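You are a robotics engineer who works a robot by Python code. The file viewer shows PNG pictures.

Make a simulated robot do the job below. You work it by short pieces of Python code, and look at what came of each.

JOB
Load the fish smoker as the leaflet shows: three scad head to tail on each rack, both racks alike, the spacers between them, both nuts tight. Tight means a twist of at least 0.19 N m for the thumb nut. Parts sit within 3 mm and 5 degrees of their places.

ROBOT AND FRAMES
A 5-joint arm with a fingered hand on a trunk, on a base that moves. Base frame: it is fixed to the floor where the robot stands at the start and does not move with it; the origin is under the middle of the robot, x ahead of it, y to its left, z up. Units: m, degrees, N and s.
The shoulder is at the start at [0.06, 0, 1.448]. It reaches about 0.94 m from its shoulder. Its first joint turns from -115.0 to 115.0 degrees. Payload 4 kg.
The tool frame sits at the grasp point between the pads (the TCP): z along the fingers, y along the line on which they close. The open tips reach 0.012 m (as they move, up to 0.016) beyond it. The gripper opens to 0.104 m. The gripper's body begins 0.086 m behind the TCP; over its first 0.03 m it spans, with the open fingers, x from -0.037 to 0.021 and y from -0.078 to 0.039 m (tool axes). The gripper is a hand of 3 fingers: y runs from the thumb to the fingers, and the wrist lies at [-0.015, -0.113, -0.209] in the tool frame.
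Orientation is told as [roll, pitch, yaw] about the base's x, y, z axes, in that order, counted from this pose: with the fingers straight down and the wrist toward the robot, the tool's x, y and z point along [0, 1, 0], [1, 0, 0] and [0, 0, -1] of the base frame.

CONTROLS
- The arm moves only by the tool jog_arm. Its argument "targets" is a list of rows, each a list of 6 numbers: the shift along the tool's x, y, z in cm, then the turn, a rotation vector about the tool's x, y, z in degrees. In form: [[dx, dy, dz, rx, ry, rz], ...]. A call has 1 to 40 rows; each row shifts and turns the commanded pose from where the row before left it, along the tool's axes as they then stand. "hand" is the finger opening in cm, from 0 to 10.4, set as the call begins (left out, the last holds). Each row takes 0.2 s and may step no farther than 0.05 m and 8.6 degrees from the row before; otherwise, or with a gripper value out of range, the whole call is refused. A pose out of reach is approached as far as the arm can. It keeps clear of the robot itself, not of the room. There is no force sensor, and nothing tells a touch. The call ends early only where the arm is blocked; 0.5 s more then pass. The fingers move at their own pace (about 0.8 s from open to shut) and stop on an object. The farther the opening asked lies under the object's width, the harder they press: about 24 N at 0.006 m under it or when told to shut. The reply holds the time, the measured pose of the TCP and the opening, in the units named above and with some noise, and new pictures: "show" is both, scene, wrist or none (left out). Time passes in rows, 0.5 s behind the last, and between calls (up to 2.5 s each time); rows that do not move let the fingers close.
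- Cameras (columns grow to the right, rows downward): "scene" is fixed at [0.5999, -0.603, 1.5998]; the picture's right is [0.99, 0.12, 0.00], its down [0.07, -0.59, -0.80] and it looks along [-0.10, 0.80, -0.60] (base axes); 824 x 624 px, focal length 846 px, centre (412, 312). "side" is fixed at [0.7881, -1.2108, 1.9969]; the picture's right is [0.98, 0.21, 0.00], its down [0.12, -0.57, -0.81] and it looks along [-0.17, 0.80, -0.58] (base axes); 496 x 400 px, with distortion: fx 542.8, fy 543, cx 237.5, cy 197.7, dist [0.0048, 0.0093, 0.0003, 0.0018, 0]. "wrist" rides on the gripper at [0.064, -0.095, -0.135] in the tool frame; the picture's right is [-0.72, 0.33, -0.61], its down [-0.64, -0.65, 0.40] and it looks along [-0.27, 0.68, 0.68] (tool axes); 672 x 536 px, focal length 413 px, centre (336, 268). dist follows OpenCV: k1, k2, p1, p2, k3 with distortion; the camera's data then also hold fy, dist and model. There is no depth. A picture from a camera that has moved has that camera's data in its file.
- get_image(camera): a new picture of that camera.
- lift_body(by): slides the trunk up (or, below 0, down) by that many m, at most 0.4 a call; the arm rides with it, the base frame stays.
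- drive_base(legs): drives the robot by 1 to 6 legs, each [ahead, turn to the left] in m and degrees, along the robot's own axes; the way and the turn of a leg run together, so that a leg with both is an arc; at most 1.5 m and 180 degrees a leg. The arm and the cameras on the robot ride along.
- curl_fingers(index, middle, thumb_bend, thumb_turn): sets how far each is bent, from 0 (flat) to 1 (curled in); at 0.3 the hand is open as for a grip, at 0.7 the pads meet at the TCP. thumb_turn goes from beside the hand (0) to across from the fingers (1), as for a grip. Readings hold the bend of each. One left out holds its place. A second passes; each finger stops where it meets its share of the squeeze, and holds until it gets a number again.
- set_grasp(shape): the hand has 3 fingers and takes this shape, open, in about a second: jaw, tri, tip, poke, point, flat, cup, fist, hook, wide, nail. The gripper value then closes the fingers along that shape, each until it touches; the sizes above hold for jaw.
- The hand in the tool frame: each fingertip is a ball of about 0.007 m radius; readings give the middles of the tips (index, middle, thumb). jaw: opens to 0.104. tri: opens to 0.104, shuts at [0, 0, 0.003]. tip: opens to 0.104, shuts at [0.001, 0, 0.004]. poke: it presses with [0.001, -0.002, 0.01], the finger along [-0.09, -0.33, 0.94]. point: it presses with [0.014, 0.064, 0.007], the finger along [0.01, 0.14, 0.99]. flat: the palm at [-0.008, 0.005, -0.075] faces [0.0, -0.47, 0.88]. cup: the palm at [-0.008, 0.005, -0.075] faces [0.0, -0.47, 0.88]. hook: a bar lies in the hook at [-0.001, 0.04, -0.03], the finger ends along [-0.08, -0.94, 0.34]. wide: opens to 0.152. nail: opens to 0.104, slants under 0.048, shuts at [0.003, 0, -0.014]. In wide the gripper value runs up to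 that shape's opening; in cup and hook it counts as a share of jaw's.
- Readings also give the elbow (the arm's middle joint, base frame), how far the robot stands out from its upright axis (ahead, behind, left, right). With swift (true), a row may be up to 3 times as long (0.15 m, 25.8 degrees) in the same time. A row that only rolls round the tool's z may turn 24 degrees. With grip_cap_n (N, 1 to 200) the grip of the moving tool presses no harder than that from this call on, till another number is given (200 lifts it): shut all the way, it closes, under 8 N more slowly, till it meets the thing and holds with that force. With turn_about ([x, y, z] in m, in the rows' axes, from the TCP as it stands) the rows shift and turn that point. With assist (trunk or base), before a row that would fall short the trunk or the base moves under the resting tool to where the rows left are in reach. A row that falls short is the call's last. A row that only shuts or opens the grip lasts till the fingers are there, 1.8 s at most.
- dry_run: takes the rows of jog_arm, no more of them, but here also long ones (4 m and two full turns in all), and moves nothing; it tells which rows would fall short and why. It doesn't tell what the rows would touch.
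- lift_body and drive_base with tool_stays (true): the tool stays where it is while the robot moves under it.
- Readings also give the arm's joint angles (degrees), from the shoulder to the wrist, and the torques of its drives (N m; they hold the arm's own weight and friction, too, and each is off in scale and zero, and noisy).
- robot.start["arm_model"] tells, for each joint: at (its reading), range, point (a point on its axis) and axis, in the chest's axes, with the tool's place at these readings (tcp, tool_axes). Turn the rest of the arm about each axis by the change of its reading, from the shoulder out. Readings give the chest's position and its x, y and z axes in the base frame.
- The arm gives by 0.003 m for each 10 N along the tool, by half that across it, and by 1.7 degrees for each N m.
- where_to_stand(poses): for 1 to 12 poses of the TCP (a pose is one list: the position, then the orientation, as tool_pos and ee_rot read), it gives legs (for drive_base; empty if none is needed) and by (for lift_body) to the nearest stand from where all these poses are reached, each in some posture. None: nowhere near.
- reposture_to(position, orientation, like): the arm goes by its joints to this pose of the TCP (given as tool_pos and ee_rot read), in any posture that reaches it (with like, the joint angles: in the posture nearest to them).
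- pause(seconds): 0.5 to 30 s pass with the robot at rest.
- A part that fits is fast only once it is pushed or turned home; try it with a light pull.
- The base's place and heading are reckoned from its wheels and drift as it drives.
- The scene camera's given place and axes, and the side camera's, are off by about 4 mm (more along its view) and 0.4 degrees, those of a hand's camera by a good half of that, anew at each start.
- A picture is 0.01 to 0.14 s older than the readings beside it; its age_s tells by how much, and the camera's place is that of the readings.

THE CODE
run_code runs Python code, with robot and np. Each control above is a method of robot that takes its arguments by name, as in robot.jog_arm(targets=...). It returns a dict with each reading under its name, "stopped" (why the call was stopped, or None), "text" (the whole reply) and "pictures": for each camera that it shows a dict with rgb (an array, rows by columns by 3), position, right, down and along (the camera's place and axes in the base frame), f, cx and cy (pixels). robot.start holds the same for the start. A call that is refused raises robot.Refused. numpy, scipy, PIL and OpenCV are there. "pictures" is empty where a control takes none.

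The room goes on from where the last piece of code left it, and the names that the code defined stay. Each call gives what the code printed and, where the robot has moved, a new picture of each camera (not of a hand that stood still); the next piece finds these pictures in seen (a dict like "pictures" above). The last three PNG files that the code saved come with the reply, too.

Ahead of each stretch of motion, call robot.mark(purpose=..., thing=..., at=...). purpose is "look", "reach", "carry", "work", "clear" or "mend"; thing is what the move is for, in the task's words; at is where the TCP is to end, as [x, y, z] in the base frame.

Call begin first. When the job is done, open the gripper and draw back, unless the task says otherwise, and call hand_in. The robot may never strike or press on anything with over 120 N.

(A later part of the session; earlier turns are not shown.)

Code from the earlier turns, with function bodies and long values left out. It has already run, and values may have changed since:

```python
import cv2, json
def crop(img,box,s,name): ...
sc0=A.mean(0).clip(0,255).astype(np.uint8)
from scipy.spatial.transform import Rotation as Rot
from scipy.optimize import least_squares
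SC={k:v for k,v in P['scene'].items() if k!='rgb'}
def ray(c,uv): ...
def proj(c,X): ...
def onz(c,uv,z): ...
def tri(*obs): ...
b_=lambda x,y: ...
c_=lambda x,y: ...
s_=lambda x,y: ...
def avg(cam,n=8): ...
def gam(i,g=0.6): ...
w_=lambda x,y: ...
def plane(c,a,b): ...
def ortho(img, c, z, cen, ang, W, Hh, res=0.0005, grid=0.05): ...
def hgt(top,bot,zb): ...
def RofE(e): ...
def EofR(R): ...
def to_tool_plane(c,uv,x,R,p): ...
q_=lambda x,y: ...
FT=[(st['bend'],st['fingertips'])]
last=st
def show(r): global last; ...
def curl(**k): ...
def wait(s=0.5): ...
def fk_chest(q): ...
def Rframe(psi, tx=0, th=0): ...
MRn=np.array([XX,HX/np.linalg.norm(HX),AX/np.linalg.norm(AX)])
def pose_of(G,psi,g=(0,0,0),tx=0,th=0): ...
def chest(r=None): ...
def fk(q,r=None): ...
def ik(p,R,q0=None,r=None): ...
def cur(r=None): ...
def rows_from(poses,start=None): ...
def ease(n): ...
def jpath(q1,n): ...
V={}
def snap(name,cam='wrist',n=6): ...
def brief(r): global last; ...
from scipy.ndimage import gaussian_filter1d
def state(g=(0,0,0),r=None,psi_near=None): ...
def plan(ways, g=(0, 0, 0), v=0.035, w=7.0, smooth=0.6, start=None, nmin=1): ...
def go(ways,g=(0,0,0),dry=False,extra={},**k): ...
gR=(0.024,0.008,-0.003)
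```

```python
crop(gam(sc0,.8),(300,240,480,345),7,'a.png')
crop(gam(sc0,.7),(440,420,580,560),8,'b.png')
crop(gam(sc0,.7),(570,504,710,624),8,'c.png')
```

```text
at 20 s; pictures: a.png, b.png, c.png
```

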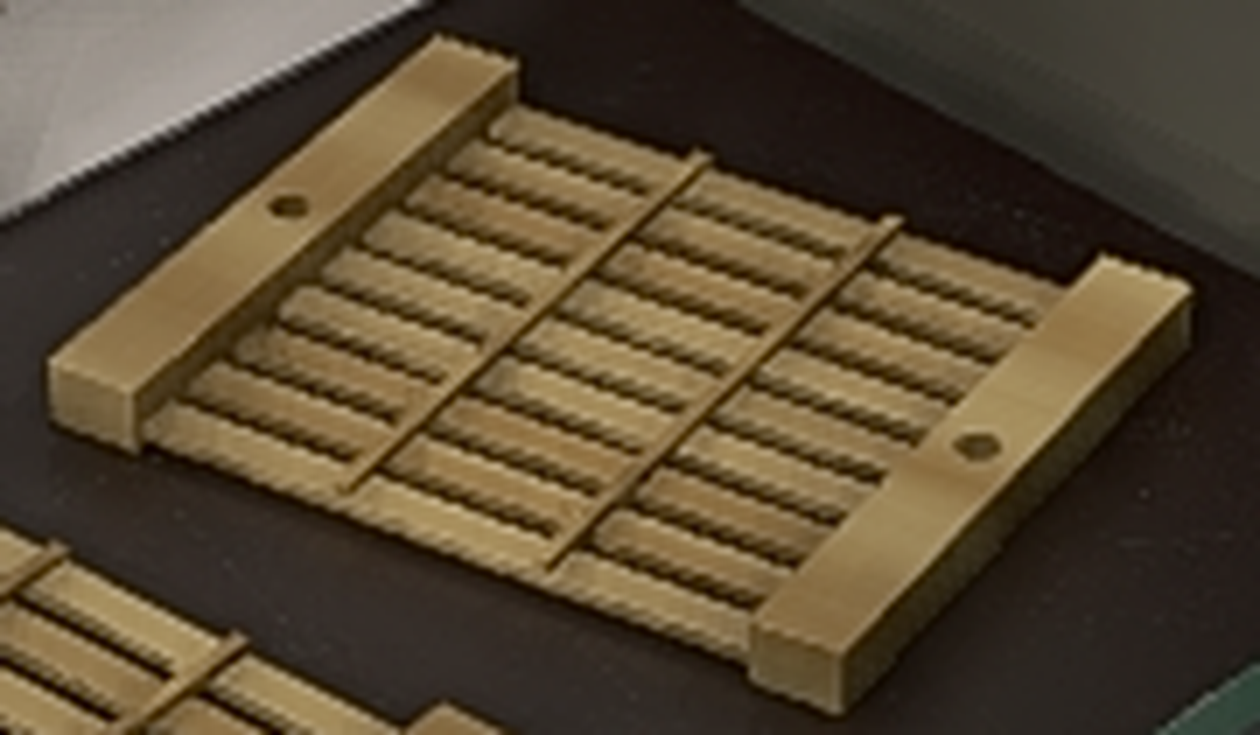

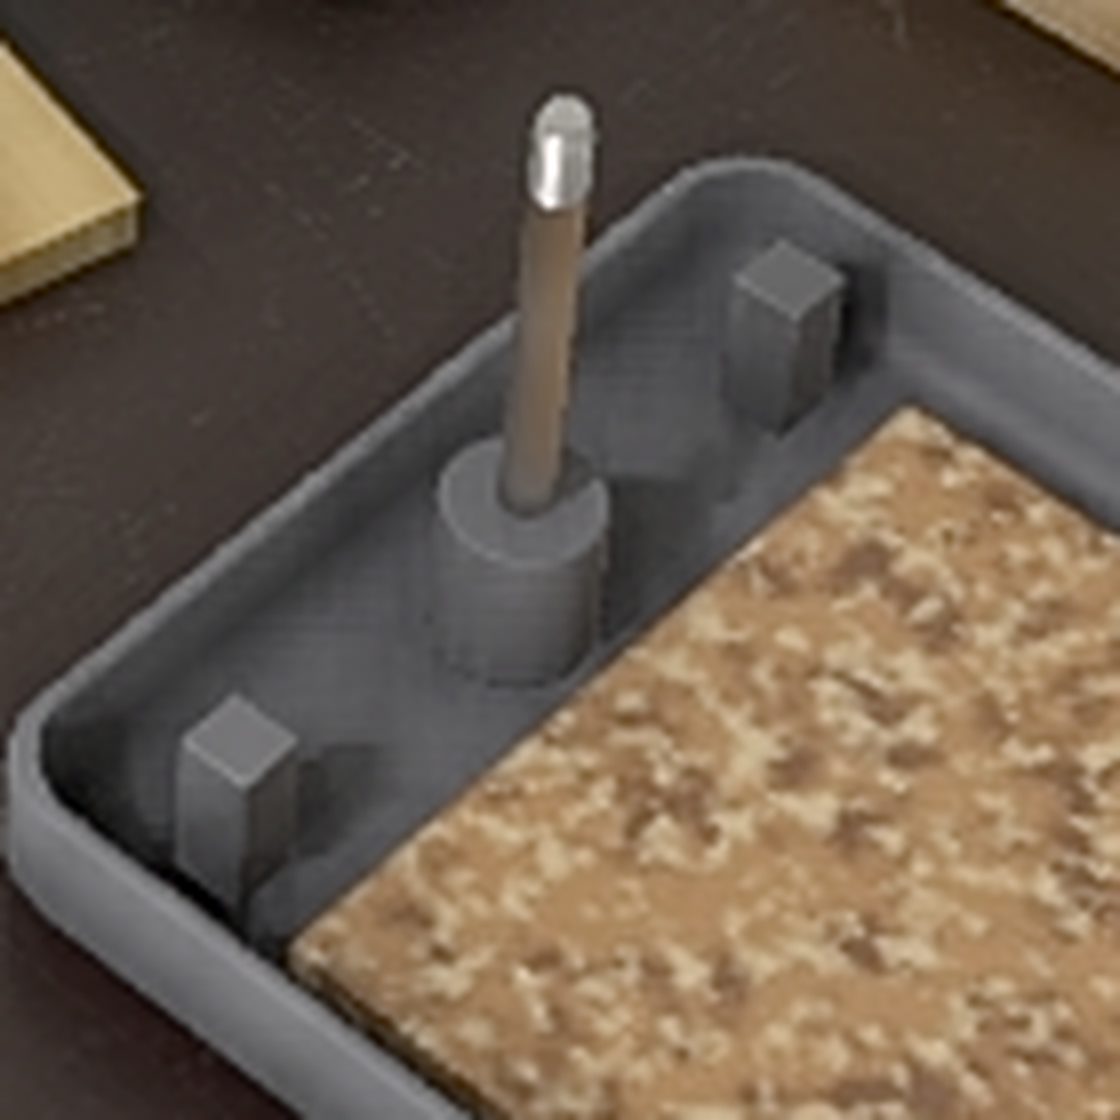

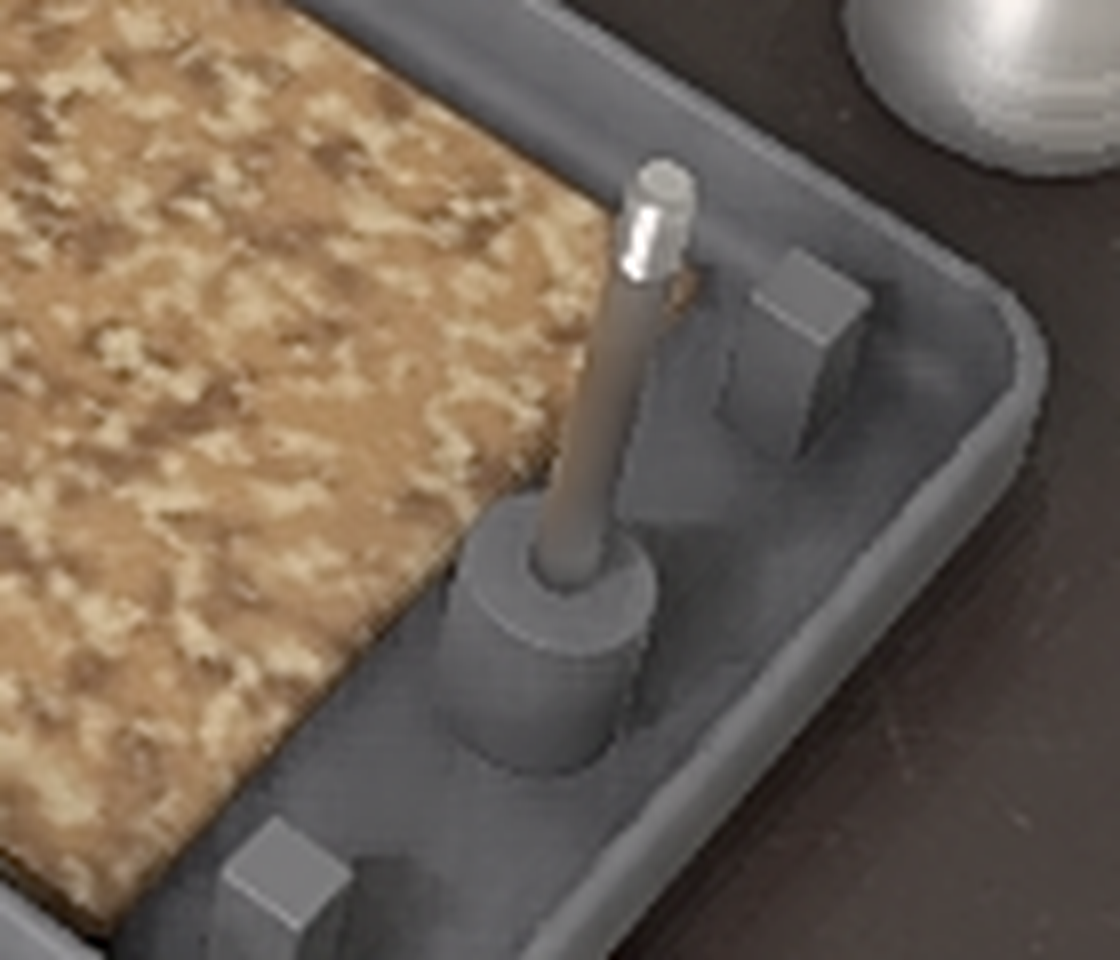

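```python
OBS=[]  # (view, name, uv)
def add(view,off,s,d):
    for k,(x,y) in d.items(): OBS.append((view,k,np.array([off[0]+x/s,off[1]+y/s])))
add('S',(440,420),8,{'pL':(565,116),'bL':(524,497),'sLf':(239,741),'sLb':(789,276),'cFL':(291,957),'cBL':(909,404)})
add('S',(570,504),8,{'pR':(663,183),'bR':(561,573),'sRf':(287,871),'sRb':(812,297),'cFR':(105,928)})
add('S',(325,380),8,{'sp1':(357,299),'sp2':(767,258),'n1':(516,206),'n2':(590,464),'k1':(78,348),'k2':(678,95),'k3':(1062,517),'k4':(432,810),'g2':(493,570),'g3':(816,430)})
add('S',(185,285),6.5,{'AhL':(362,245),'AhR':(958,565),'A1':(663,741),'A2':(745,792),'A3':(1241,400),'A4':(1164,359),'A5':(62,398),'A6':(136,442),'A7':(645,104),'A8':(575,66),'A2b':(747,851),'A6b':(141,496),'Ad1':(493,654),'Ad2':(969,298)})
add('S',(300,240),7,{'BhL':(288,207),'BhR':(978,446),'B1':(753,620),'B2':(842,654),'B3':(1194,287),'B4':(1105,254),'B5':(47,363),'B6':(133,393),'B7':(520,62),'B8':(440,34),'B2b':(838,717),'B1b':(749,680),'Bd1':(552,566)})
add('w2',(40,0),3.5,{'pL':(219,318),'bL':(308,444),'sLf':(382,743),'sLb':(231,129),'cFL':(487,773),'cBL':(335,124),'pR':(1253,226),'bR':(1111,353),'sRf':(1155,613),'sRb':(1063,83),'cFR':(1067,673)})
add('w1',(0,0),3.5,{'sLf':(194,401),'sRf':(820,319),'bR':(698,146),'cFL':(280,485),'cFR':(762,397)})
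add('w3',(50,60),4.5,{'sp1':(410,752),'sp2':(818,470),'n1':(464,459),'n2':(764,790),'k1':(41,779),'k2':(468,87),'k3':(1145,524),'k4':(791,1150),'g2':(714,913),'g3':(909,575)})
add('w4',(205,330),5,{'sp1':(486,556),'sp2':(999,433),'n1':(676,243),'n2':(747,688),'k1':(61,295),'k3':(1177,489),'k4':(503,989),'g2':(602,747)})
add('w4',(0,0),3.2,{'AhR':(664,749),'A1':(298,1061),'A2':(415,1139),'A3':(993,472),'A4':(900,383),'Ad1':(31,844),'Ad2':(658,186)})
add('w4',(260,0),5,{'BhR':(989,27),'B1':(613,441),'B2':(749,553),'B2b':(690,592),'B1b':(563,482),'Bd1':(269,152)})
TIPOBS=[(np.array([0.0057,-0.0004,-0.0008]),np.array([310.2,340.8])),(np.array([0.0056,0.0583,0.0028]),np.array([200+445/3,150+306/3])),(np.array([-0.0118,0.0589,0.0041]),np.array([200+512/3,150+370/3])),(np.array([0.0436,0.0062,-0.0113]),np.array([50+938/4.5,60+893/4.5]))]
def camR(c):
    R=np.array([c['right'],c['down'],c['along']]).T; U,_,Vt=np.linalg.svd(R); return U@Vt
def adj(c,d):
    R=camR(c); R2=R@Rot.from_rotvec(np.radians(d[3:6])).as_matrix(); o=dict(c); o['position']=np.array(c['position'])+R@d[:3]/1000
    o['right'],o['down'],o['along']=R2.T; return o
# nominal wrist camera in tool frame
p,R=V['w4'][2]; c=V['w4'][1]; WT=dict(c); WT['position']=R.T@(c['position']-p)
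for k in ['right','down','along']: WT[k]=R.T@c[k]
print(WT)
SAME=[['pL','pR'],['bL','bR','sLf','sLb','sRf','sRb'],['cFL','cBL','cFR'],['sp1','sp2'],['n1','n2'],['k1','k2','k3','k4'],['AhL','AhR','BhL','BhR']+['A%d'%i for i in range(1,9)]+['B%d'%i for i in range(1,9)],['A2b','A6b','B2b','B1b'],['Ad1','Ad2','Bd1']]
VERT=[('pL','bL'),('pR','bR'),('A2','A2b'),('A6','A6b'),('B2','B2b'),('B1','B1b')]
def BA():
    names=sorted({o[1] for o in OBS}); views=sorted({o[0] for o in OBS}-{'S'})
    X0=[]
    for n in names:
        ob=[(SC if v=='S' else V[v][1],uv) for v,k,uv in OBS if k==n]
        X0.append(tri(*ob)[0] if len(ob)>1 else onz(ob[0][0],ob[0][1],0.865))
    def un(x):
        cams={'S':adj(SC,x[:6])}
        for i,v in enumerate(views): cams[v]=adj(adj(V[v][1],x[6:12]),x[12+6*i:18+6*i])
        return cams,dict(zip(names,x[12+6*len(views):].reshape(-1,3)/1000))
    def f(x):
        cams,X=un(x); r=[]
        for v,k,uv in OBS: r+=list((proj(cams[v],X[k])-uv)/(0.3 if v=='S' else 0.5))
        for t,uv in TIPOBS: r+=list((proj(adj(WT,x[6:12]),t)-uv)/1.5)
        r+=list(x[:3]/10)+list(x[3:6]/np.array([1,1,1]))+list(x[6:9]/2.5)+list(x[9:12]/0.3)
        for i in range(len(views)): r+=list(x[12+6*i:15+6*i]/0.4)+list(x[15+6*i:18+6*i]/0.08)
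        for g in SAME:
            z=np.array([X[k][2] for k in g if k in X]); r+=list((z-z.mean())/0.0002)
        for a,b in VERT: r+=list((X[a]-X[b])[:2]/0.0003)
        return np.array(r)
    s=least_squares(f,np.r_[np.zeros(12+6*len(views)),np.array(X0).ravel()*1000],loss='soft_l1')
    cams,X=un(s.x); print('cost',s.cost,'scene',s.x[:6],'wrist',s.x[6:12]); print(s.x[12:12+6*len(views)].reshape(-1,6))
    for v,k,uv in OBS:
        e=proj(cams[v],X[k])-uv
        if np.abs(e).max()>0.8: print(v,k,e)
    print([ (proj(adj(WT,s.x[6:12]),t)-uv).round(1) for t,uv in TIPOBS])
    return cams,X,s.x[:6],s.x[6:12]
CAMS,X,dS,dW=BA(); S2=CAMS['S']
for k,v in X.items(): print(k,v)
print(np.linalg.norm(X['pL']-X['pR']),np.linalg.norm(X['AhL']-X['AhR']),np.linalg.norm(X['BhL']-X['BhR']))
```

```text
{'position': array([ 0.0651, -0.0959, -0.1344]), 'right': array([-0.7191,  0.3278, -0.6128]), 'down': array([-0.6414, -0.6525,  0.4035]), 'along': array([-0.2676,  0.6832,  0.6796]), 'f': 412.6, 'cx': 336.0, 'cy': 268.0, 'age_s': 0.053}
cost 37.53577916892807 scene [ 1.0448  0.878   0.2344 -0.0635  0.0855 -0.2709] wrist [ 2.5273  0.2825  1.8064 -0.1643  0.0932  0.0284]
[[-0.0367  0.057   0.1411 -0.0319 -0.0133 -0.0243]
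 [ 0.0388 -0.1961 -0.57    0.0798  0.0112  0.0148]
 [-0.3649  0.3958 -0.1148 -0.0416 -0.0742 -0.0175]
 [ 0.1747 -0.0092  0.3911 -0.0119  0.0543  0.0233]]
S Bd1 [-1.1566 -0.9238]
w2 cFR [ 0.1992 -0.8609]
w1 cFL [ 1.5248 -0.1114]
[array([ 0.1, -2.6]), array([0.1, 0.5]), array([-0.1,  0.9]), array([ 0.8, -0.5])]
A1 [0.349  0.1679 0.8648]
A2 [0.3679 0.1566 0.8646]
A2b [0.3677 0.1565 0.8489]
A3 [0.4447 0.2876 0.8647]
A4 [0.4258 0.2988 0.8647]
A5 [0.1978 0.2564 0.8647]
A6 [0.2172 0.2448 0.8646]
A6b [0.217  0.2448 0.849 ]
A7 [0.2942 0.3754 0.8647]
A8 [0.2747 0.3878 0.8647]
Ad1 [0.3062 0.196  0.8582]
Ad2 [0.3802 0.3223 0.8582]
AhL [0.2455 0.3161 0.8647]
AhR [0.3964 0.2277 0.8647]
B1 [0.4823 0.3332 0.8647]
B1b [0.4822 0.3332 0.8489]
B2 [0.5021 0.3247 0.8647]
B2b [0.502  0.3245 0.8489]
B3 [0.5632 0.4626 0.8647]
B4 [0.543  0.4728 0.8647]
B5 [0.3219 0.4024 0.8647]
B6 [0.3424 0.394  0.8647]
B7 [0.4033 0.5335 0.8647]
B8 [0.383  0.543  0.8647]
Bd1 [0.4364 0.356  0.8581]
BhL [0.3617 0.4678 0.8647]
BhR [0.5222 0.3974 0.8647]
bL [0.6296 0.051  0.8783]
bR [ 0.7681 -0.0554  0.8782]
cBL [0.6859 0.0954 0.8572]
cFL [ 0.6016 -0.0144  0.8571]
cFR [ 0.7123 -0.0994  0.8573]
g2 [0.4888 0.0914 0.8679]
g3 [0.5326 0.1266 0.8675]
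k1 [0.4161 0.1395 0.8577]
k2 [0.5017 0.2087 0.8577]
k3 [0.5708 0.1228 0.8577]
k4 [0.4853 0.0534 0.8576]
n1 [0.4827 0.1581 0.8785]
n2 [0.5016 0.1049 0.8785]
pL [0.6296 0.0509 0.9535]
pR [ 0.768  -0.0553  0.9535]
sLb [0.6663 0.0988 0.8782]
sLf [0.5928 0.0031 0.8782]
sRb [ 0.8047 -0.0076  0.8782]
sRf [ 0.7313 -0.1031  0.8782]
sp1 [0.4634 0.1247 0.8883]
sp2 [0.5235 0.1415 0.8882]
0.17441596363999615 0.17489230560082347 0.17529420648957067
at 20 s; pictures: none, as the robot has not moved
```

```python
snap('s4','scene')
WT2=adj(WT,dW)
def cam_in_frame(c,pose):
    p,R=pose; F=R@MRn.T; o=dict(c); o['position']=F.T@(np.array(c['position'])-p)
    for k in ['right','down','along']: o[k]=F.T@np.array(c[k])
    return o
WF=dict(WT2)
for k in ['position','right','down','along']: WF[k]=MRn@WT2[k]
crop(gam(V['s4'][0]),(320,240,440,370),9,'a.png')
crop(gam(V['w4'][0]),(220,200,540,400),4,'b.png')
```

```text
at 20 s; pictures: a.png, b.png
```

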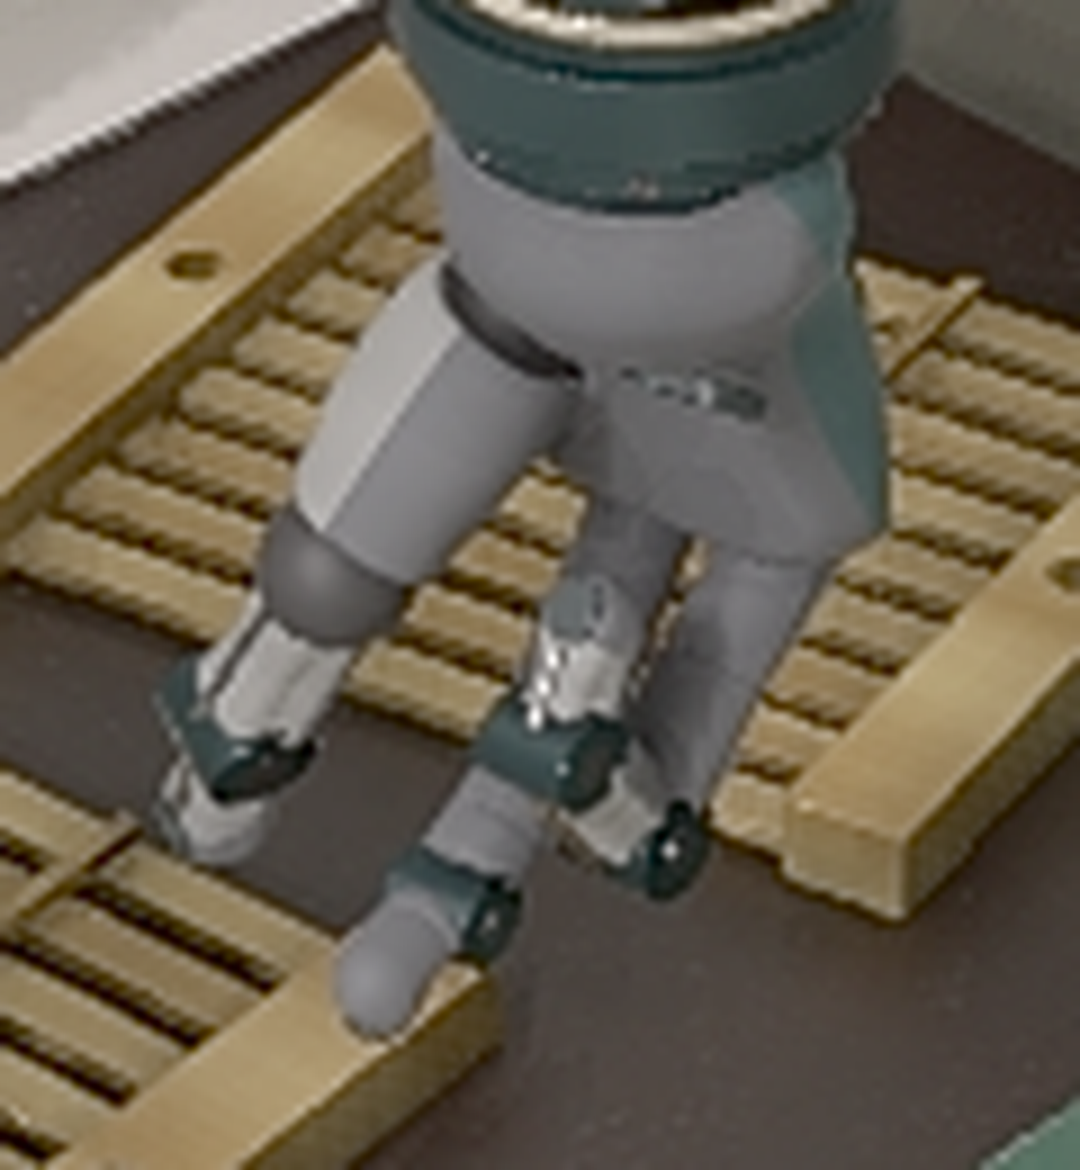

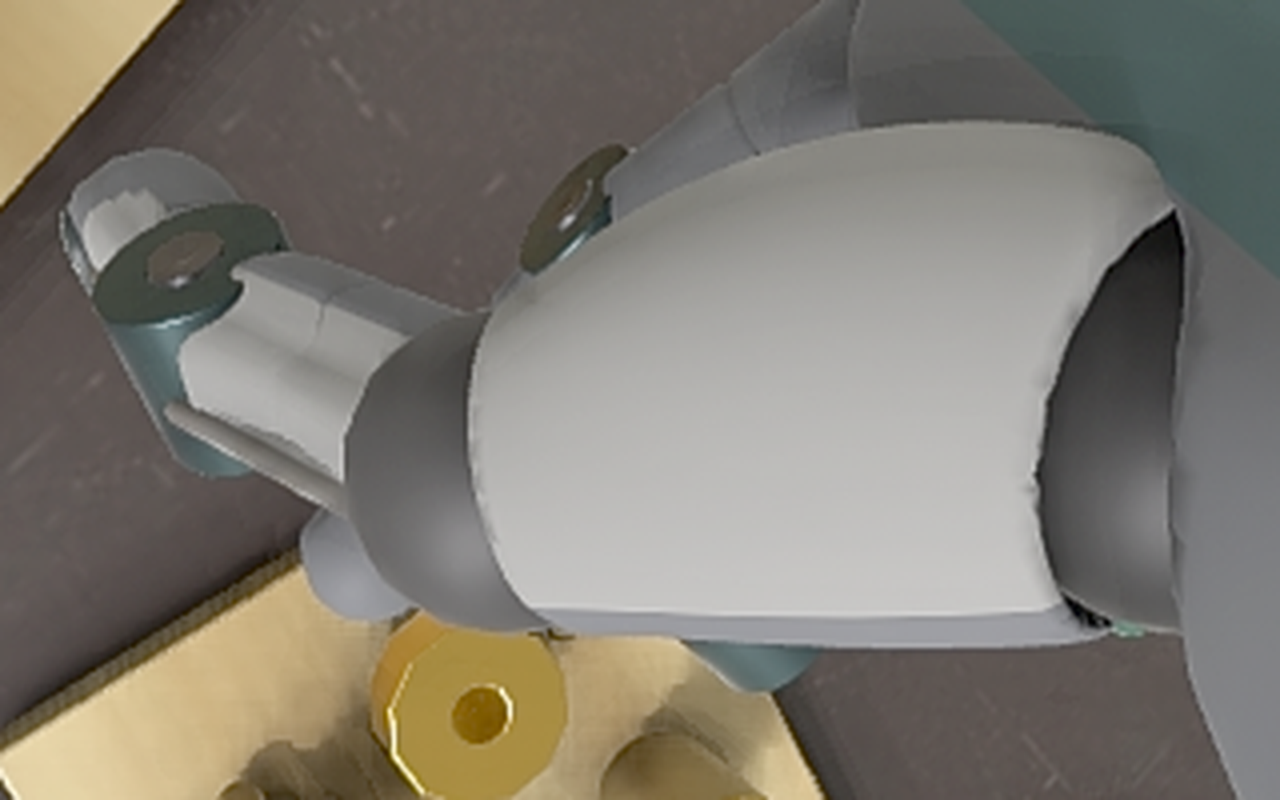

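```python
c4=cam_in_frame(S2,V['s4'][2]); c2=cam_in_frame(S2,V['s2'][2])
a4=lambda x,y:(320+x/9,240+y/9); a2=lambda x,y:(450+x/8,380+y/8); aw=lambda x,y:(220+x/4,200+y/4)
for n,ob in {'thumb tip':[(c4,a4(213,812)),(c2,a2(362,535)),(WF,aw(150,230))],'idx tip':[(c4,a4(385,985)),(c2,a2(245,812)),(WF,aw(368,552))],
 'thumb IP':[(c4,a4(232,735)),(c2,a2(310,487)),(WF,aw(225,345))],'thumb MCP':[(c4,a4(335,565)),(c2,a2(385,350)),(WF,aw(500,470))],'thumb base':[(c4,a4(520,310)),(WF,aw(1180,420))],
 'idx DIP face':[(c4,a4(490,918)),(c2,a2(392,852))],'mid PIP face':[(c4,a4(675,850)),(c2,a2(578,935))],'mid DIP face':[(c4,a4(595,765)),(c2,a2(435,760))]}.items():
    Xx,e=tri(*ob); print(n,(Xx*1000).round(1),e)
```

```text
thumb tip [44.2 12.  -2. ] [array([ 0.4, -0.2]), array([-1. ,  0.1]), array([ 0. , -1.6])]
idx tip [4.3 1.3 1.9] [array([-0.1, -0.4]), array([-1. ,  0.4]), array([ 0.9, -1.5])]
thumb IP [ 34.6   7.  -21. ] [array([0.8, 1.1]), array([ 0.6, -1.8]), array([-0.9,  0.8])]
thumb MCP [ 20.4  12.9 -54.6] [array([0.2, 0.1]), array([-0.4, -0.3]), array([ 0.3, -1. ])]
thumb base [  5.9  35.7 -90.8] [array([ 0.4, -0.4]), array([-3. ,  0.9])]
idx DIP face [-0.7 18.3 -0.6] [array([0.2, 0.2]), array([ 0.1, -0.4])]
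mid PIP face [-17.6  37.9  -8.9] [array([0. , 0.1]), array([ 0. , -0.1])]
mid DIP face [-17.4  21.3 -33.5] [array([0.1, 0.2]), array([ 0. , -0.3])]
at 20 s; pictures: none, as the robot has not moved
```

```python
ZT=0.849
gH=(0.0237,-0.007,-0.007)   # where the rack's near hole (top) is to lie in the hand frame
def azi(v): return np.degrees(np.arctan2(v[1],v[0]))
def dirv(a): return np.array([np.cos(np.radians(a)),np.sin(np.radians(a)),0])
psiA=azi(X['AhL']-X['AhR'])-90; print(psiA)
hA=X['AhR']-dirv(psiA+90)*0.002
robot.mark(purpose='reach',thing='rack',at=list(pose_of(hA,psiA,gH)[0]))
curl(thumb_turn=0.53)
go([[*hA[:2],0.90,psiA],[*hA[:2],0.878,psiA]],g=gH,v=0.025)
snap('w5');snap('s5','scene')
crop(gam(V['s5'][0]),(280,300,400,420),9,'a.png')
```

```text
59.63733096509827
{'stopped': None, 'time_s': 21.3, 'tool_pos': [0.4481, 0.1895, 0.9388], 'ee_rot': [0.1, 37.2, 59.4], 'width': 0.0229, 'bend': [0.73, 1.0, 0.83, 0.75], 'joint angles': [-26.3, 32.5, 0.0, 115.9, 0.0, 31.8, -17.3], 'joint torques': [0.32, -11.43, -0.7, -5.71, 0.1, 0.02, -0.05]}
tips [[0.0057, -0.0004, -0.0008], [-0.0102, -0.0074, -0.0583], [0.0416, 0.0066, -0.0103]] 
 xhd mm [[5.7, 0.2, -0.9], [-10.2, 29.2, -51.0], [41.6, 11.5, -4.3]]
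t 22.4 stopped None pos [0.4205, 0.2205, 0.8724] rot [0.1, 36.8, 59.3] q [-31.8, 42.1, 0.0, 114.1, 0.0, 23.7, -11.9] tq [0.15, -13.1, -0.66, -4.37, 0.08, -0.05, -0.06]
  bend [0.73, 1.0, 0.83, 0.75] xhd [[5.7, 0.2, -0.9], [-10.2, 29.2, -51.0], [40.6, 10.5, -4.1]]
  state [ 0.3965  0.2266  0.8794 59.24   -0.2005  0.0801] want [ 0.3981  0.2267  0.878  59.6373  0.      0.    ]
at 22 s; pictures: scene, wrist, side, a.png
```

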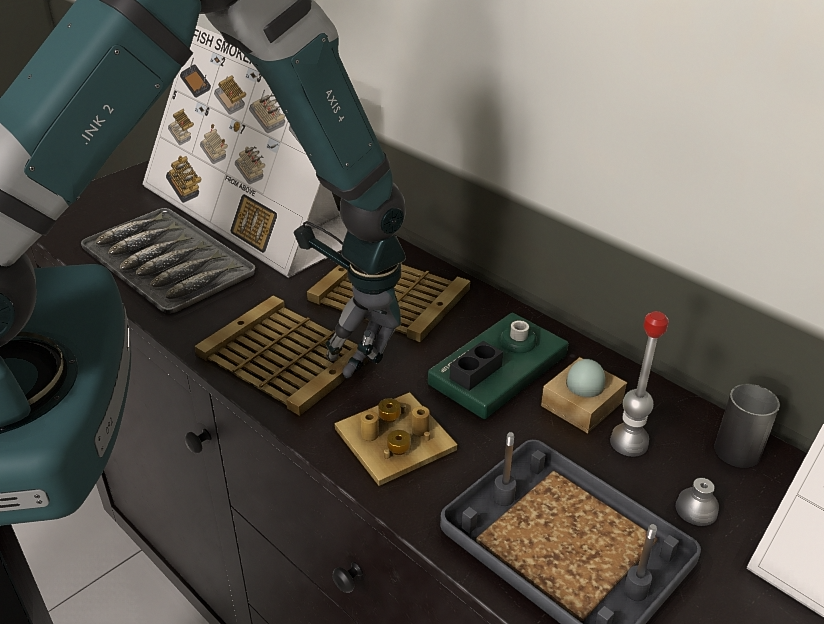

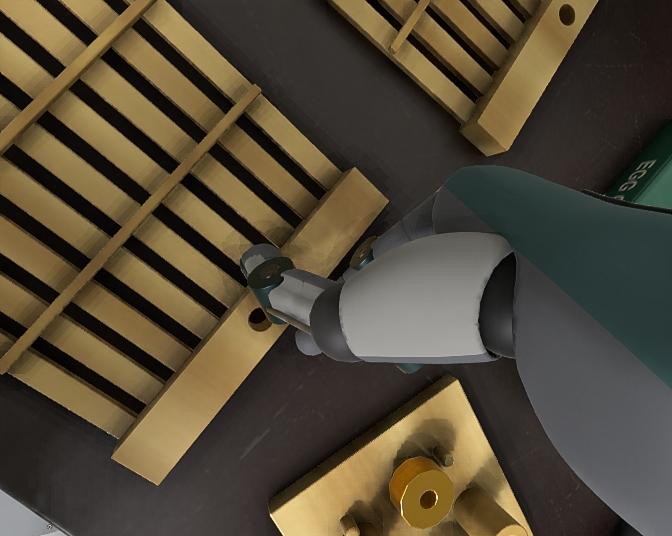

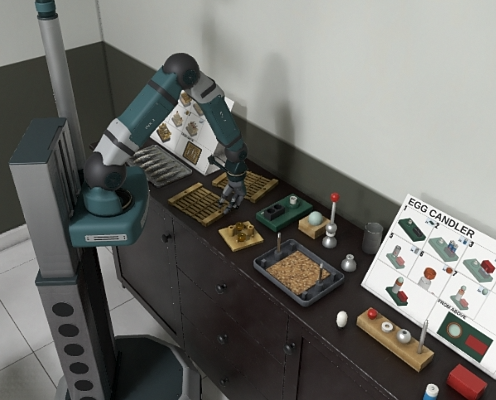

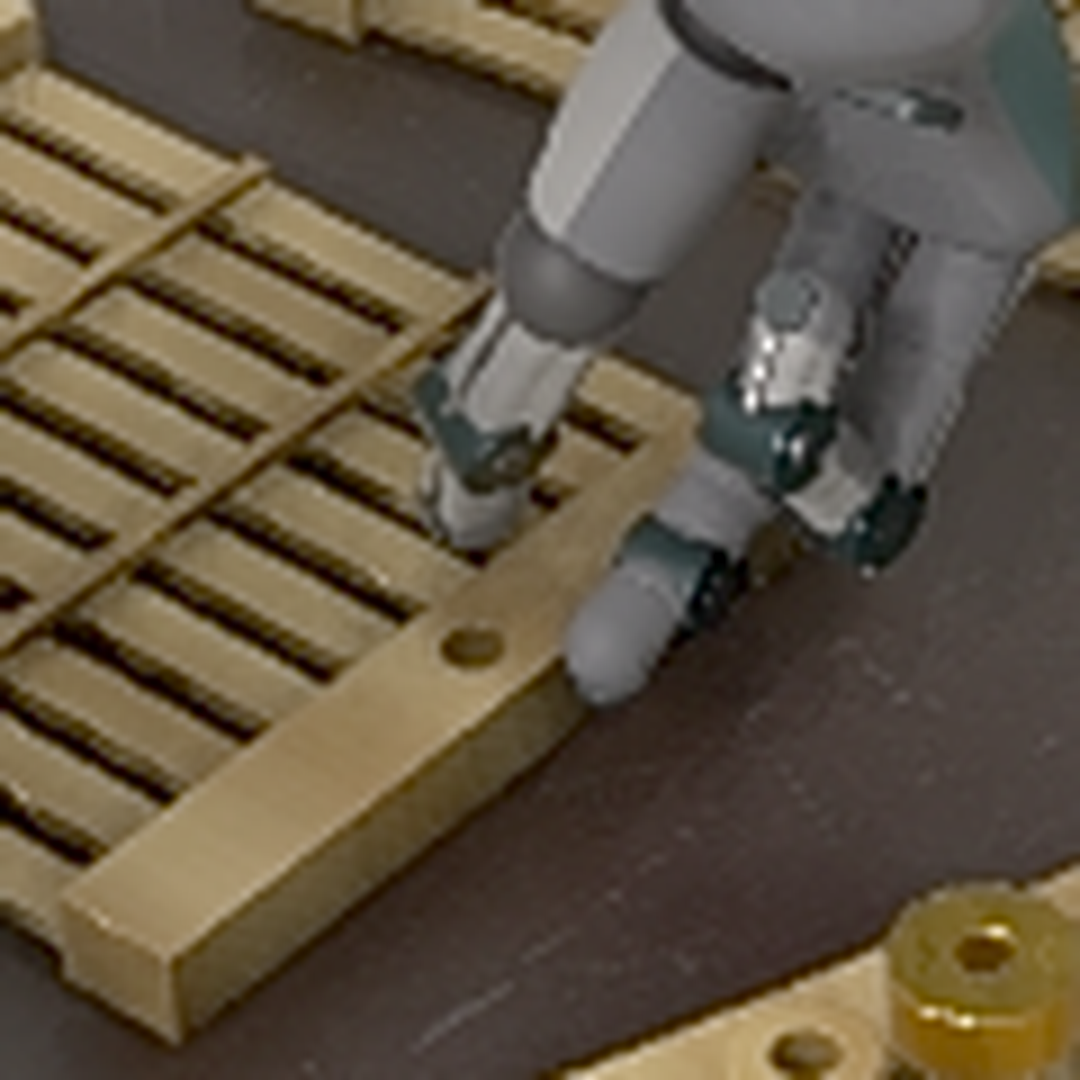

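```python
curl(thumb_bend=0.74,thumb_turn=0.55)
wait(); wait()
```

```text
{'stopped': None, 'time_s': 23.3, 'tool_pos': [0.4203, 0.2203, 0.8728], 'ee_rot': [0.1, 36.7, 59.3], 'width': 0.0231, 'bend': [0.73, 1.0, 0.8, 0.74], 'joint angles': [-31.7, 42.0, 0.0, 114.2, 0.0, 23.5, -11.9], 'joint torques': [0.48, -12.82, -0.77, -4.73, 0.06, 0.03, -0.05]}
tips [[0.0057, -0.0004, -0.0008], [-0.0102, -0.0074, -0.0583], [0.0429, 0.0, -0.0067]] 
 xhd mm [[5.7, 0.2, -0.9], [-10.2, 29.2, -51.0], [42.9, 4.0, -5.4]]
{'stopped': None, 'time_s': 23.8, 'tool_pos': [0.4204, 0.2203, 0.8728], 'ee_rot': [0.1, 36.7, 59.3], 'width': 0.0231, 'bend': [0.73, 1.0, 0.8, 0.74], 'joint angles': [-31.7, 42.0, 0.0, 114.2, 0.0, 23.5, -11.9], 'joint torques': [0.31, -12.45, -0.57, -4.68, 0.02, 0.03, -0.07]}
tips [[0.0057, -0.0004, -0.0008], [-0.0102, -0.0074, -0.0583], [0.0429, 0.0, -0.0067]] 
 xhd mm [[5.7, 0.2, -0.9], [-10.2, 29.2, -51.0], [42.9, 4.0, -5.4]]
{'stopped': None, 'time_s': 24.3, 'tool_pos': [0.4203, 0.2203, 0.8728], 'ee_rot': [0.1, 36.7, 59.3], 'width': 0.0232, 'bend': [0.73, 1.0, 0.78, 0.74], 'joint angles': [-31.7, 42.0, 0.0, 114.2, 0.0, 23.5, -11.9], 'joint torques': [0.55, -12.51, -0.52, -4.67, 0.02, 0.06, -0.05]}
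tips [[0.0057, -0.0004, -0.0008], [-0.0102, -0.0074, -0.0583], [0.0431, -0.0004, -0.0076]] 
 xhd mm [[5.7, 0.2, -0.9], [-10.2, 29.2, -51.0], [43.1, 4.3, -6.3]]
at 24 s; pictures: scene, wrist, side
```

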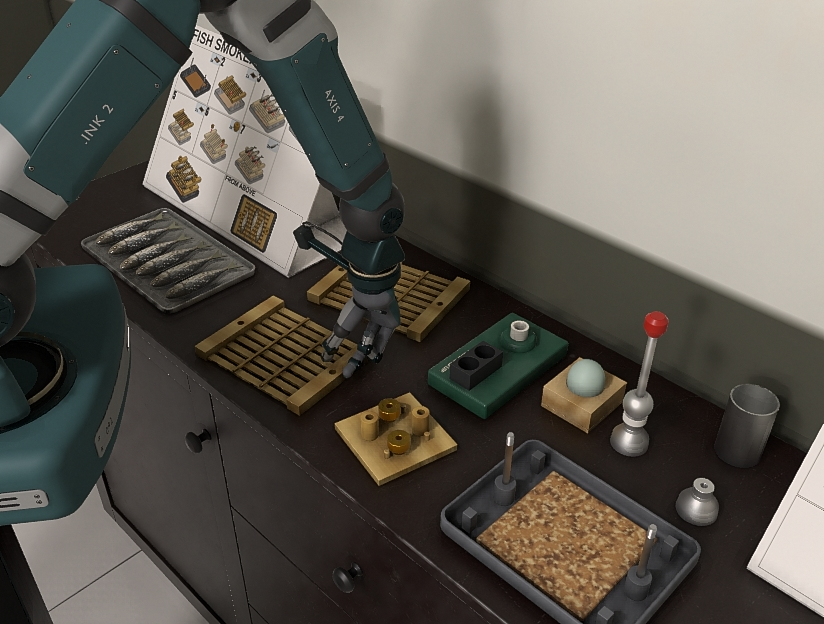

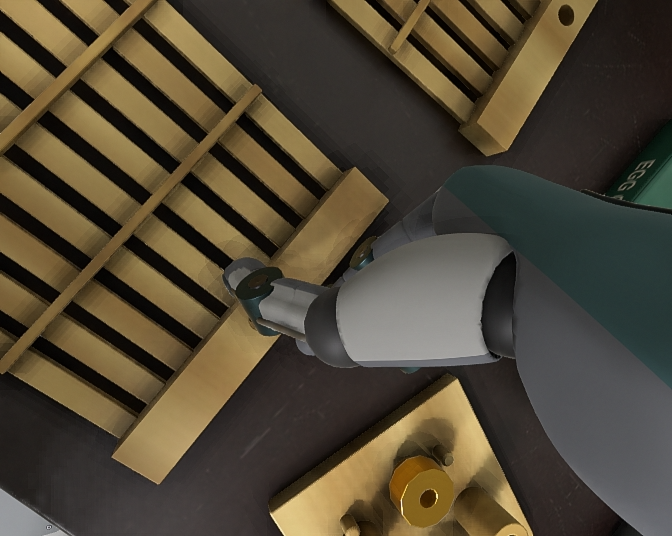

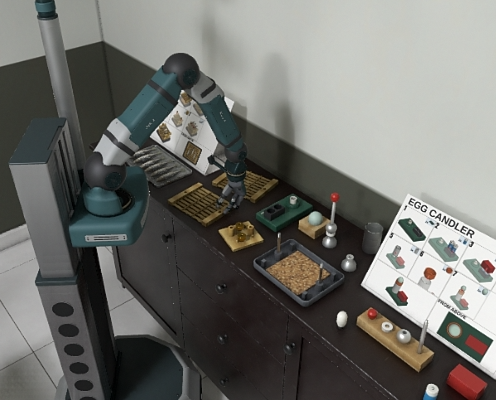

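```python
curl(thumb_bend=0.72,thumb_turn=0.4)
wait(); wait()
```

```text
{'stopped': None, 'time_s': 25.6, 'tool_pos': [0.4204, 0.2203, 0.8728], 'ee_rot': [0.1, 36.7, 59.3], 'width': 0.0254, 'bend': [0.73, 1.0, 0.76, 0.72], 'joint angles': [-31.7, 42.0, 0.0, 114.2, 0.0, 23.5, -11.9], 'joint torques': [0.29, -12.3, -0.64, -4.88, 0.06, 0.04, -0.05]}
tips [[0.0057, -0.0004, -0.0008], [-0.0102, -0.0074, -0.0583], [0.0448, -0.0044, -0.0057]] 
 xhd mm [[5.7, 0.2, -0.9], [-10.2, 29.2, -51.0], [44.8, -0.1, -7.2]]
{'stopped': None, 'time_s': 26.1, 'tool_pos': [0.4204, 0.2203, 0.8728], 'ee_rot': [0.1, 36.7, 59.3], 'width': 0.0266, 'bend': [0.73, 1.0, 0.77, 0.71], 'joint angles': [-31.7, 42.0, 0.0, 114.2, 0.0, 23.5, -11.9], 'joint torques': [0.24, -12.66, -0.38, -4.63, 0.08, -0.02, -0.07]}
tips [[0.0057, -0.0004, -0.0008], [-0.0102, -0.0074, -0.0583], [0.0457, -0.0043, -0.0054]] 
 xhd mm [[5.7, 0.2, -0.9], [-10.2, 29.2, -51.0], [45.7, -0.2, -6.9]]
{'stopped': None, 'time_s': 26.6, 'tool_pos': [0.4204, 0.2203, 0.8728], 'ee_rot': [0.1, 36.7, 59.3], 'width': 0.0273, 'bend': [0.73, 1.0, 0.79, 0.7], 'joint angles': [-31.7, 42.0, 0.0, 114.2, 0.0, 23.5, -11.9], 'joint torques': [0.22, -12.89, -0.89, -4.88, 0.02, 0.05, -0.02]}
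tips [[0.0057, -0.0004, -0.0008], [-0.0102, -0.0074, -0.0583], [0.0473, -0.0038, -0.0055]] 
 xhd mm [[5.7, 0.2, -0.9], [-10.2, 29.2, -51.0], [47.3, 0.3, -6.7]]
at 27 s; pictures: scene, wrist, side
```

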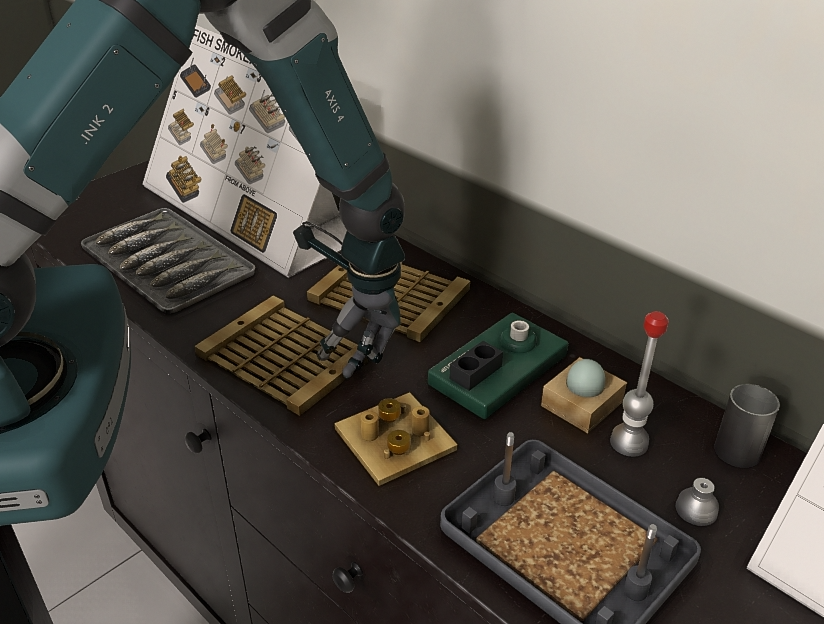

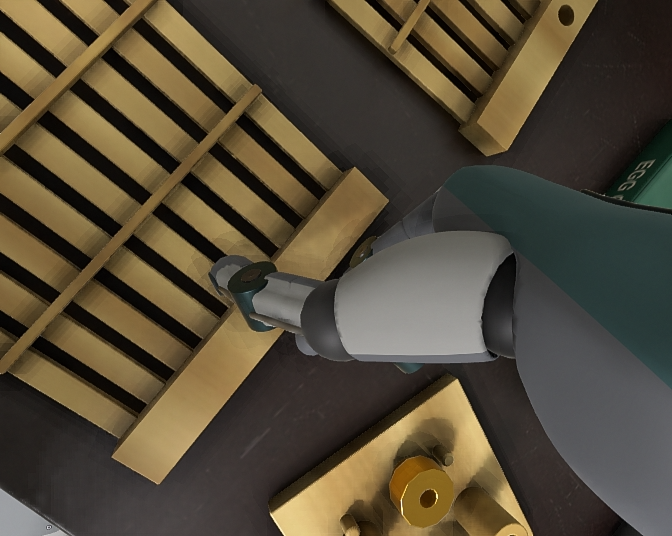

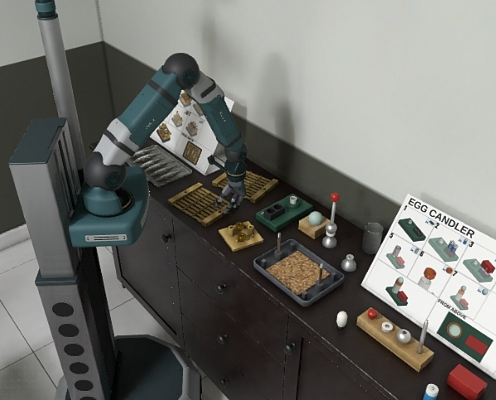

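```python
def w1(s=0.5):
    global last
    r=robot.pause(seconds=s); last=r; FT.append((r['bend'],r['fingertips'])); print(r['time_s'],r['bend'],(1000*np.array(r['fingertips'])@MRn.T).round(1).tolist(),r['width']); return r
for i in range(4): w1(0.7)
snap('w6');snap('s6','scene')
crop(gam(V['s6'][0]),(280,290,410,410),9,'a.png')
crop(gam(V['w6'][0]),(190,200,560,400),3.5,'b.png')
```

```text
27.4 [0.73, 1.0, 0.77, 0.69] [[5.7, 0.2, -0.9], [-10.2, 29.2, -51.0], [48.5, 0.9, -7.2]] 0.0282
28.1 [0.73, 1.0, 0.77, 0.69] [[5.7, 0.2, -0.9], [-10.2, 29.2, -51.0], [48.5, 0.9, -7.2]] 0.0282
28.8 [0.73, 1.0, 0.77, 0.69] [[5.7, 0.2, -0.9], [-10.2, 29.2, -51.0], [48.5, 0.9, -7.2]] 0.0282
29.4 [0.73, 1.0, 0.77, 0.69] [[5.7, 0.2, -0.9], [-10.2, 29.2, -51.0], [48.5, 0.9, -7.2]] 0.0282
at 29 s; pictures: scene, wrist, side, a.png, b.png
```

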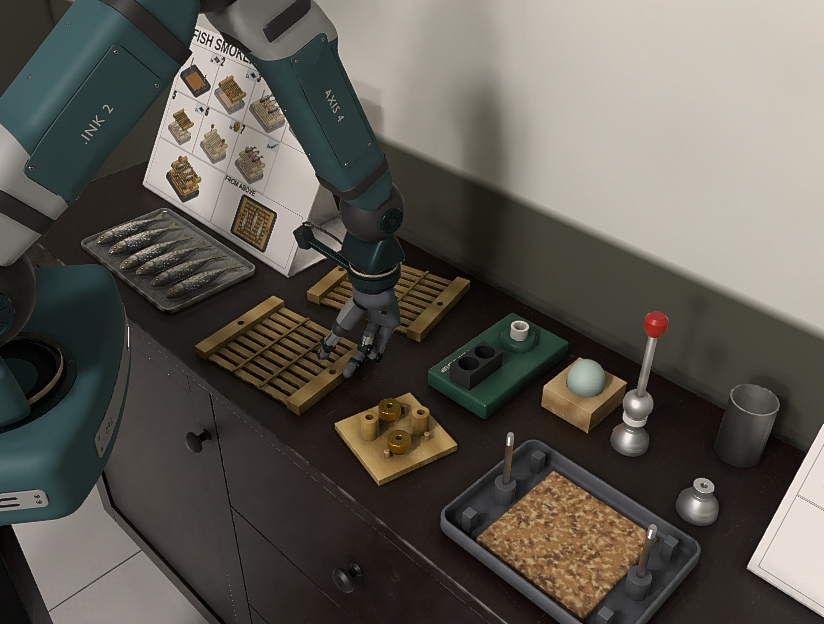

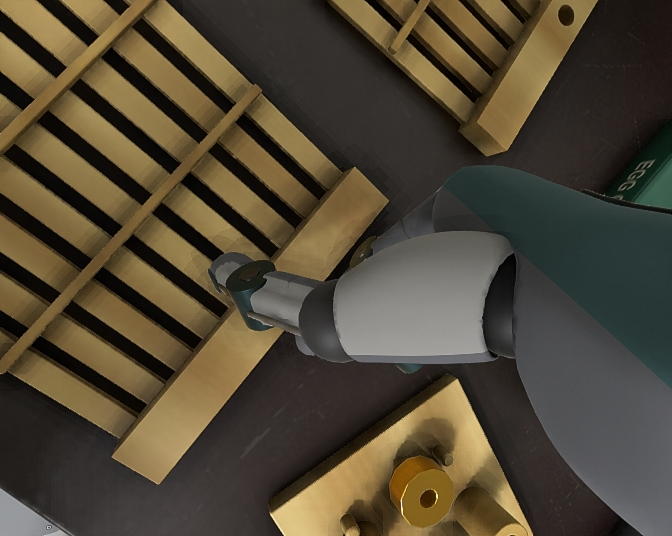

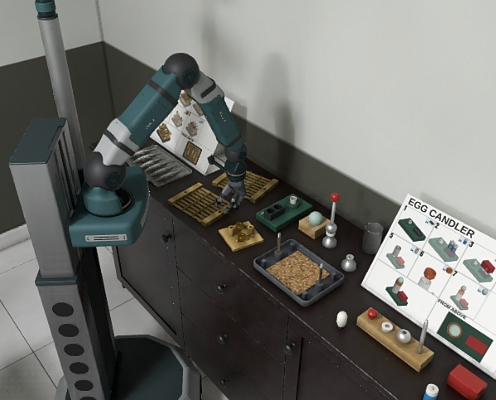

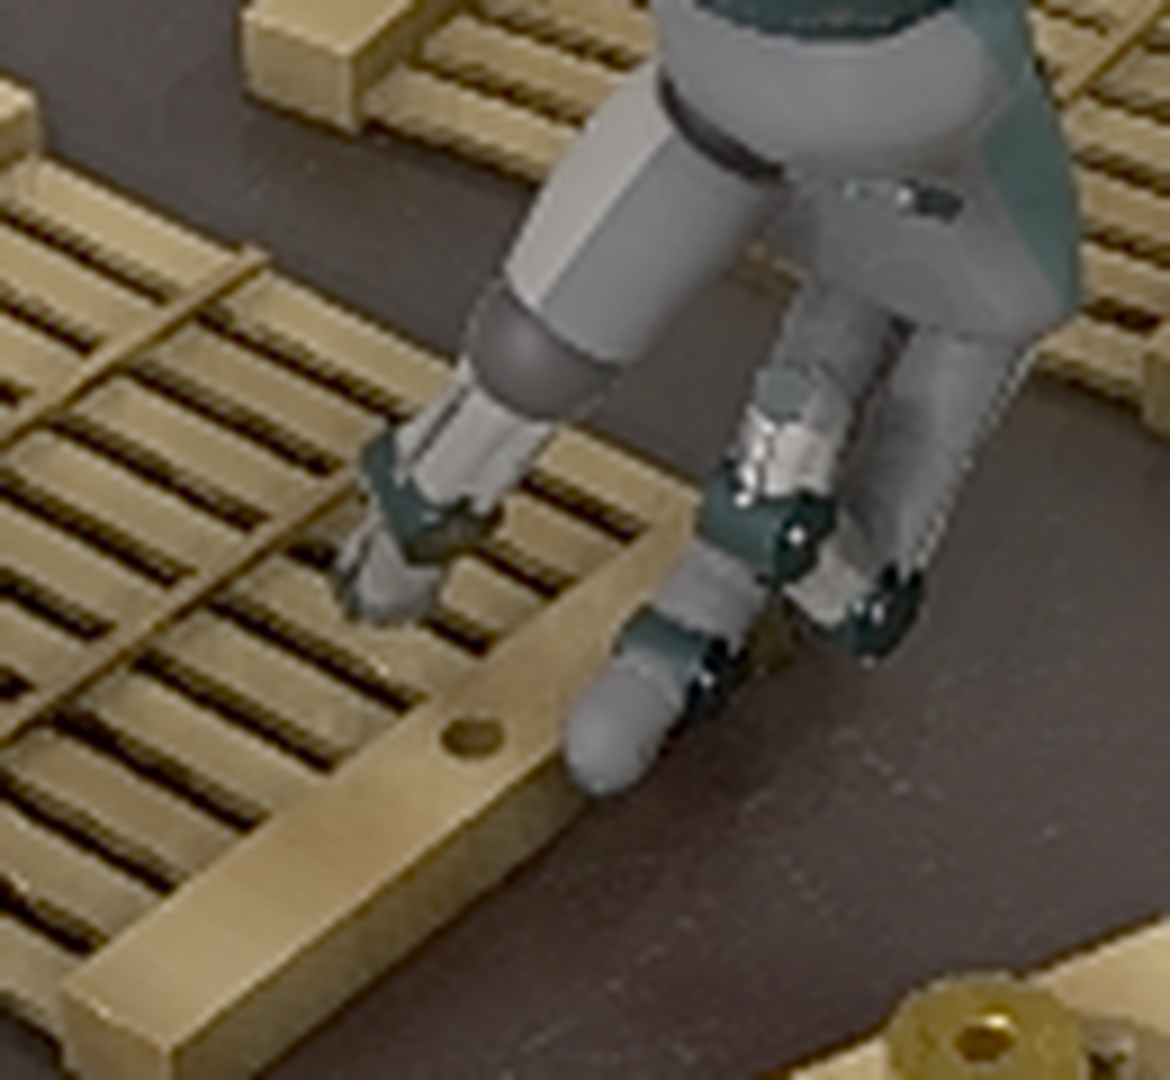

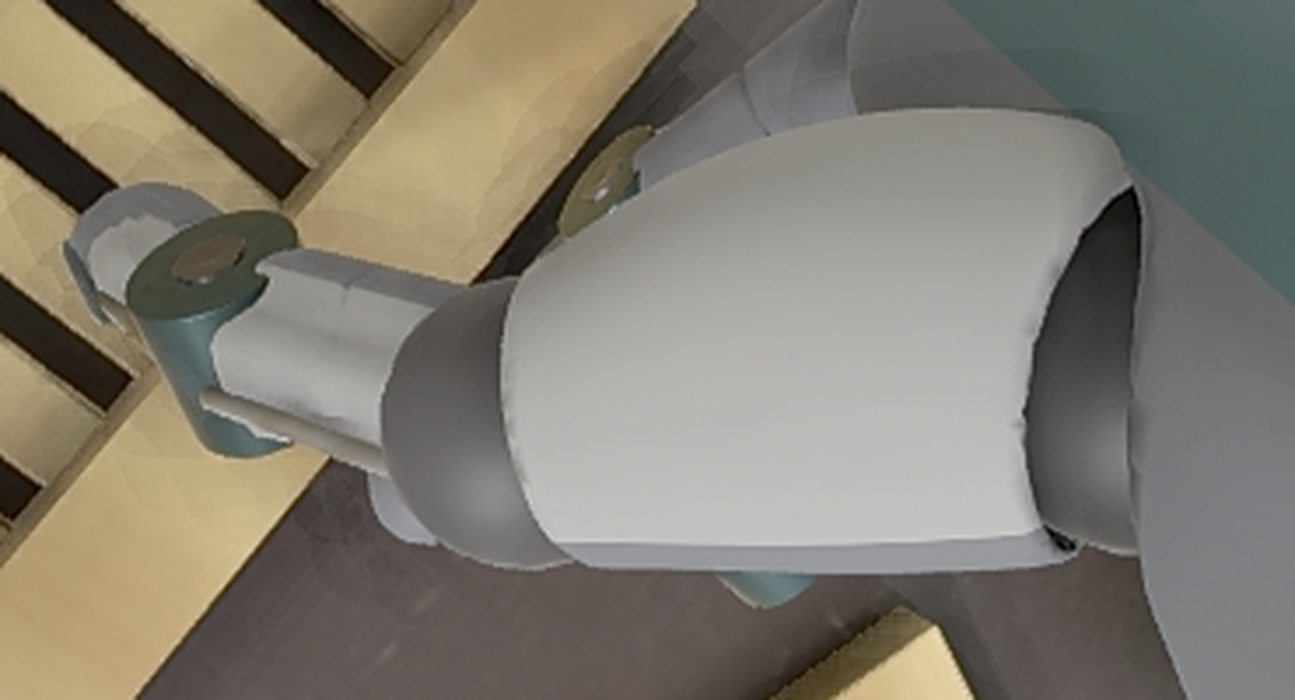

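```python
def wcam(name): return adj(V[name][1],dW)
def refine_corner(im,uv,w=4):
    g=cv2.cvtColor(im,cv2.COLOR_RGB2GRAY); c=np.array([[uv]],np.float32)-0.5
    cv2.cornerSubPix(g,c,(w,w),(-1,-1),(3,50,1e-3)); return c[0,0]+0.5
c=wcam('w6'); im=V['w6'][0]
for k in ['A1','A2','A3','A4']:
    u=proj(c,X[k]); u2=refine_corner(im,u); print(k,u,u2,(onz(c,u2,X[k][2])-X[k])*1000)
print(state(gH))
hA=X['AhR']-dirv(psiA+90)*0.0012
go([[*hA[:2],0.865,psiA]],g=gH,v=0.006)
```

```text
A1 [114.0648 461.6186] [114.0648 461.6186] [-0.  0.  0.]
A2 [161.9142 489.9688] [161.9142 489.9688] [ 0. -0.  0.]
A3 [393.0308 204.8564] [389.3287 201.0145] [-2.1078  1.3     0.    ]
A4 [358.5104 170.3235] [354.8056 166.4826] [-1.9744  1.218   0.    ]
[ 0.3964  0.2264  0.8798 59.24   -0.3005  0.0802]
t 30.5 stopped None pos [0.4227, 0.2201, 0.8579] rot [0.0, 37.2, 59.8] q [-31.6, 44.5, 0.0, 112.6, 0.0, 23.1, -12.5] tq [0.5, -13.05, -0.84, -4.62, 0.05, 0.13, -0.08]
  bend [0.73, 1.0, 0.77, 0.69] xhd [[5.7, 0.2, -0.9], [-10.2, 29.2, -51.0], [48.5, 0.9, -7.2]]
  state [ 0.3987  0.226   0.8649 59.8     0.1995 -0.    ] want [ 0.3974  0.2271  0.865  59.6373  0.      0.    ]
at 30 s; pictures: scene, wrist, side
```

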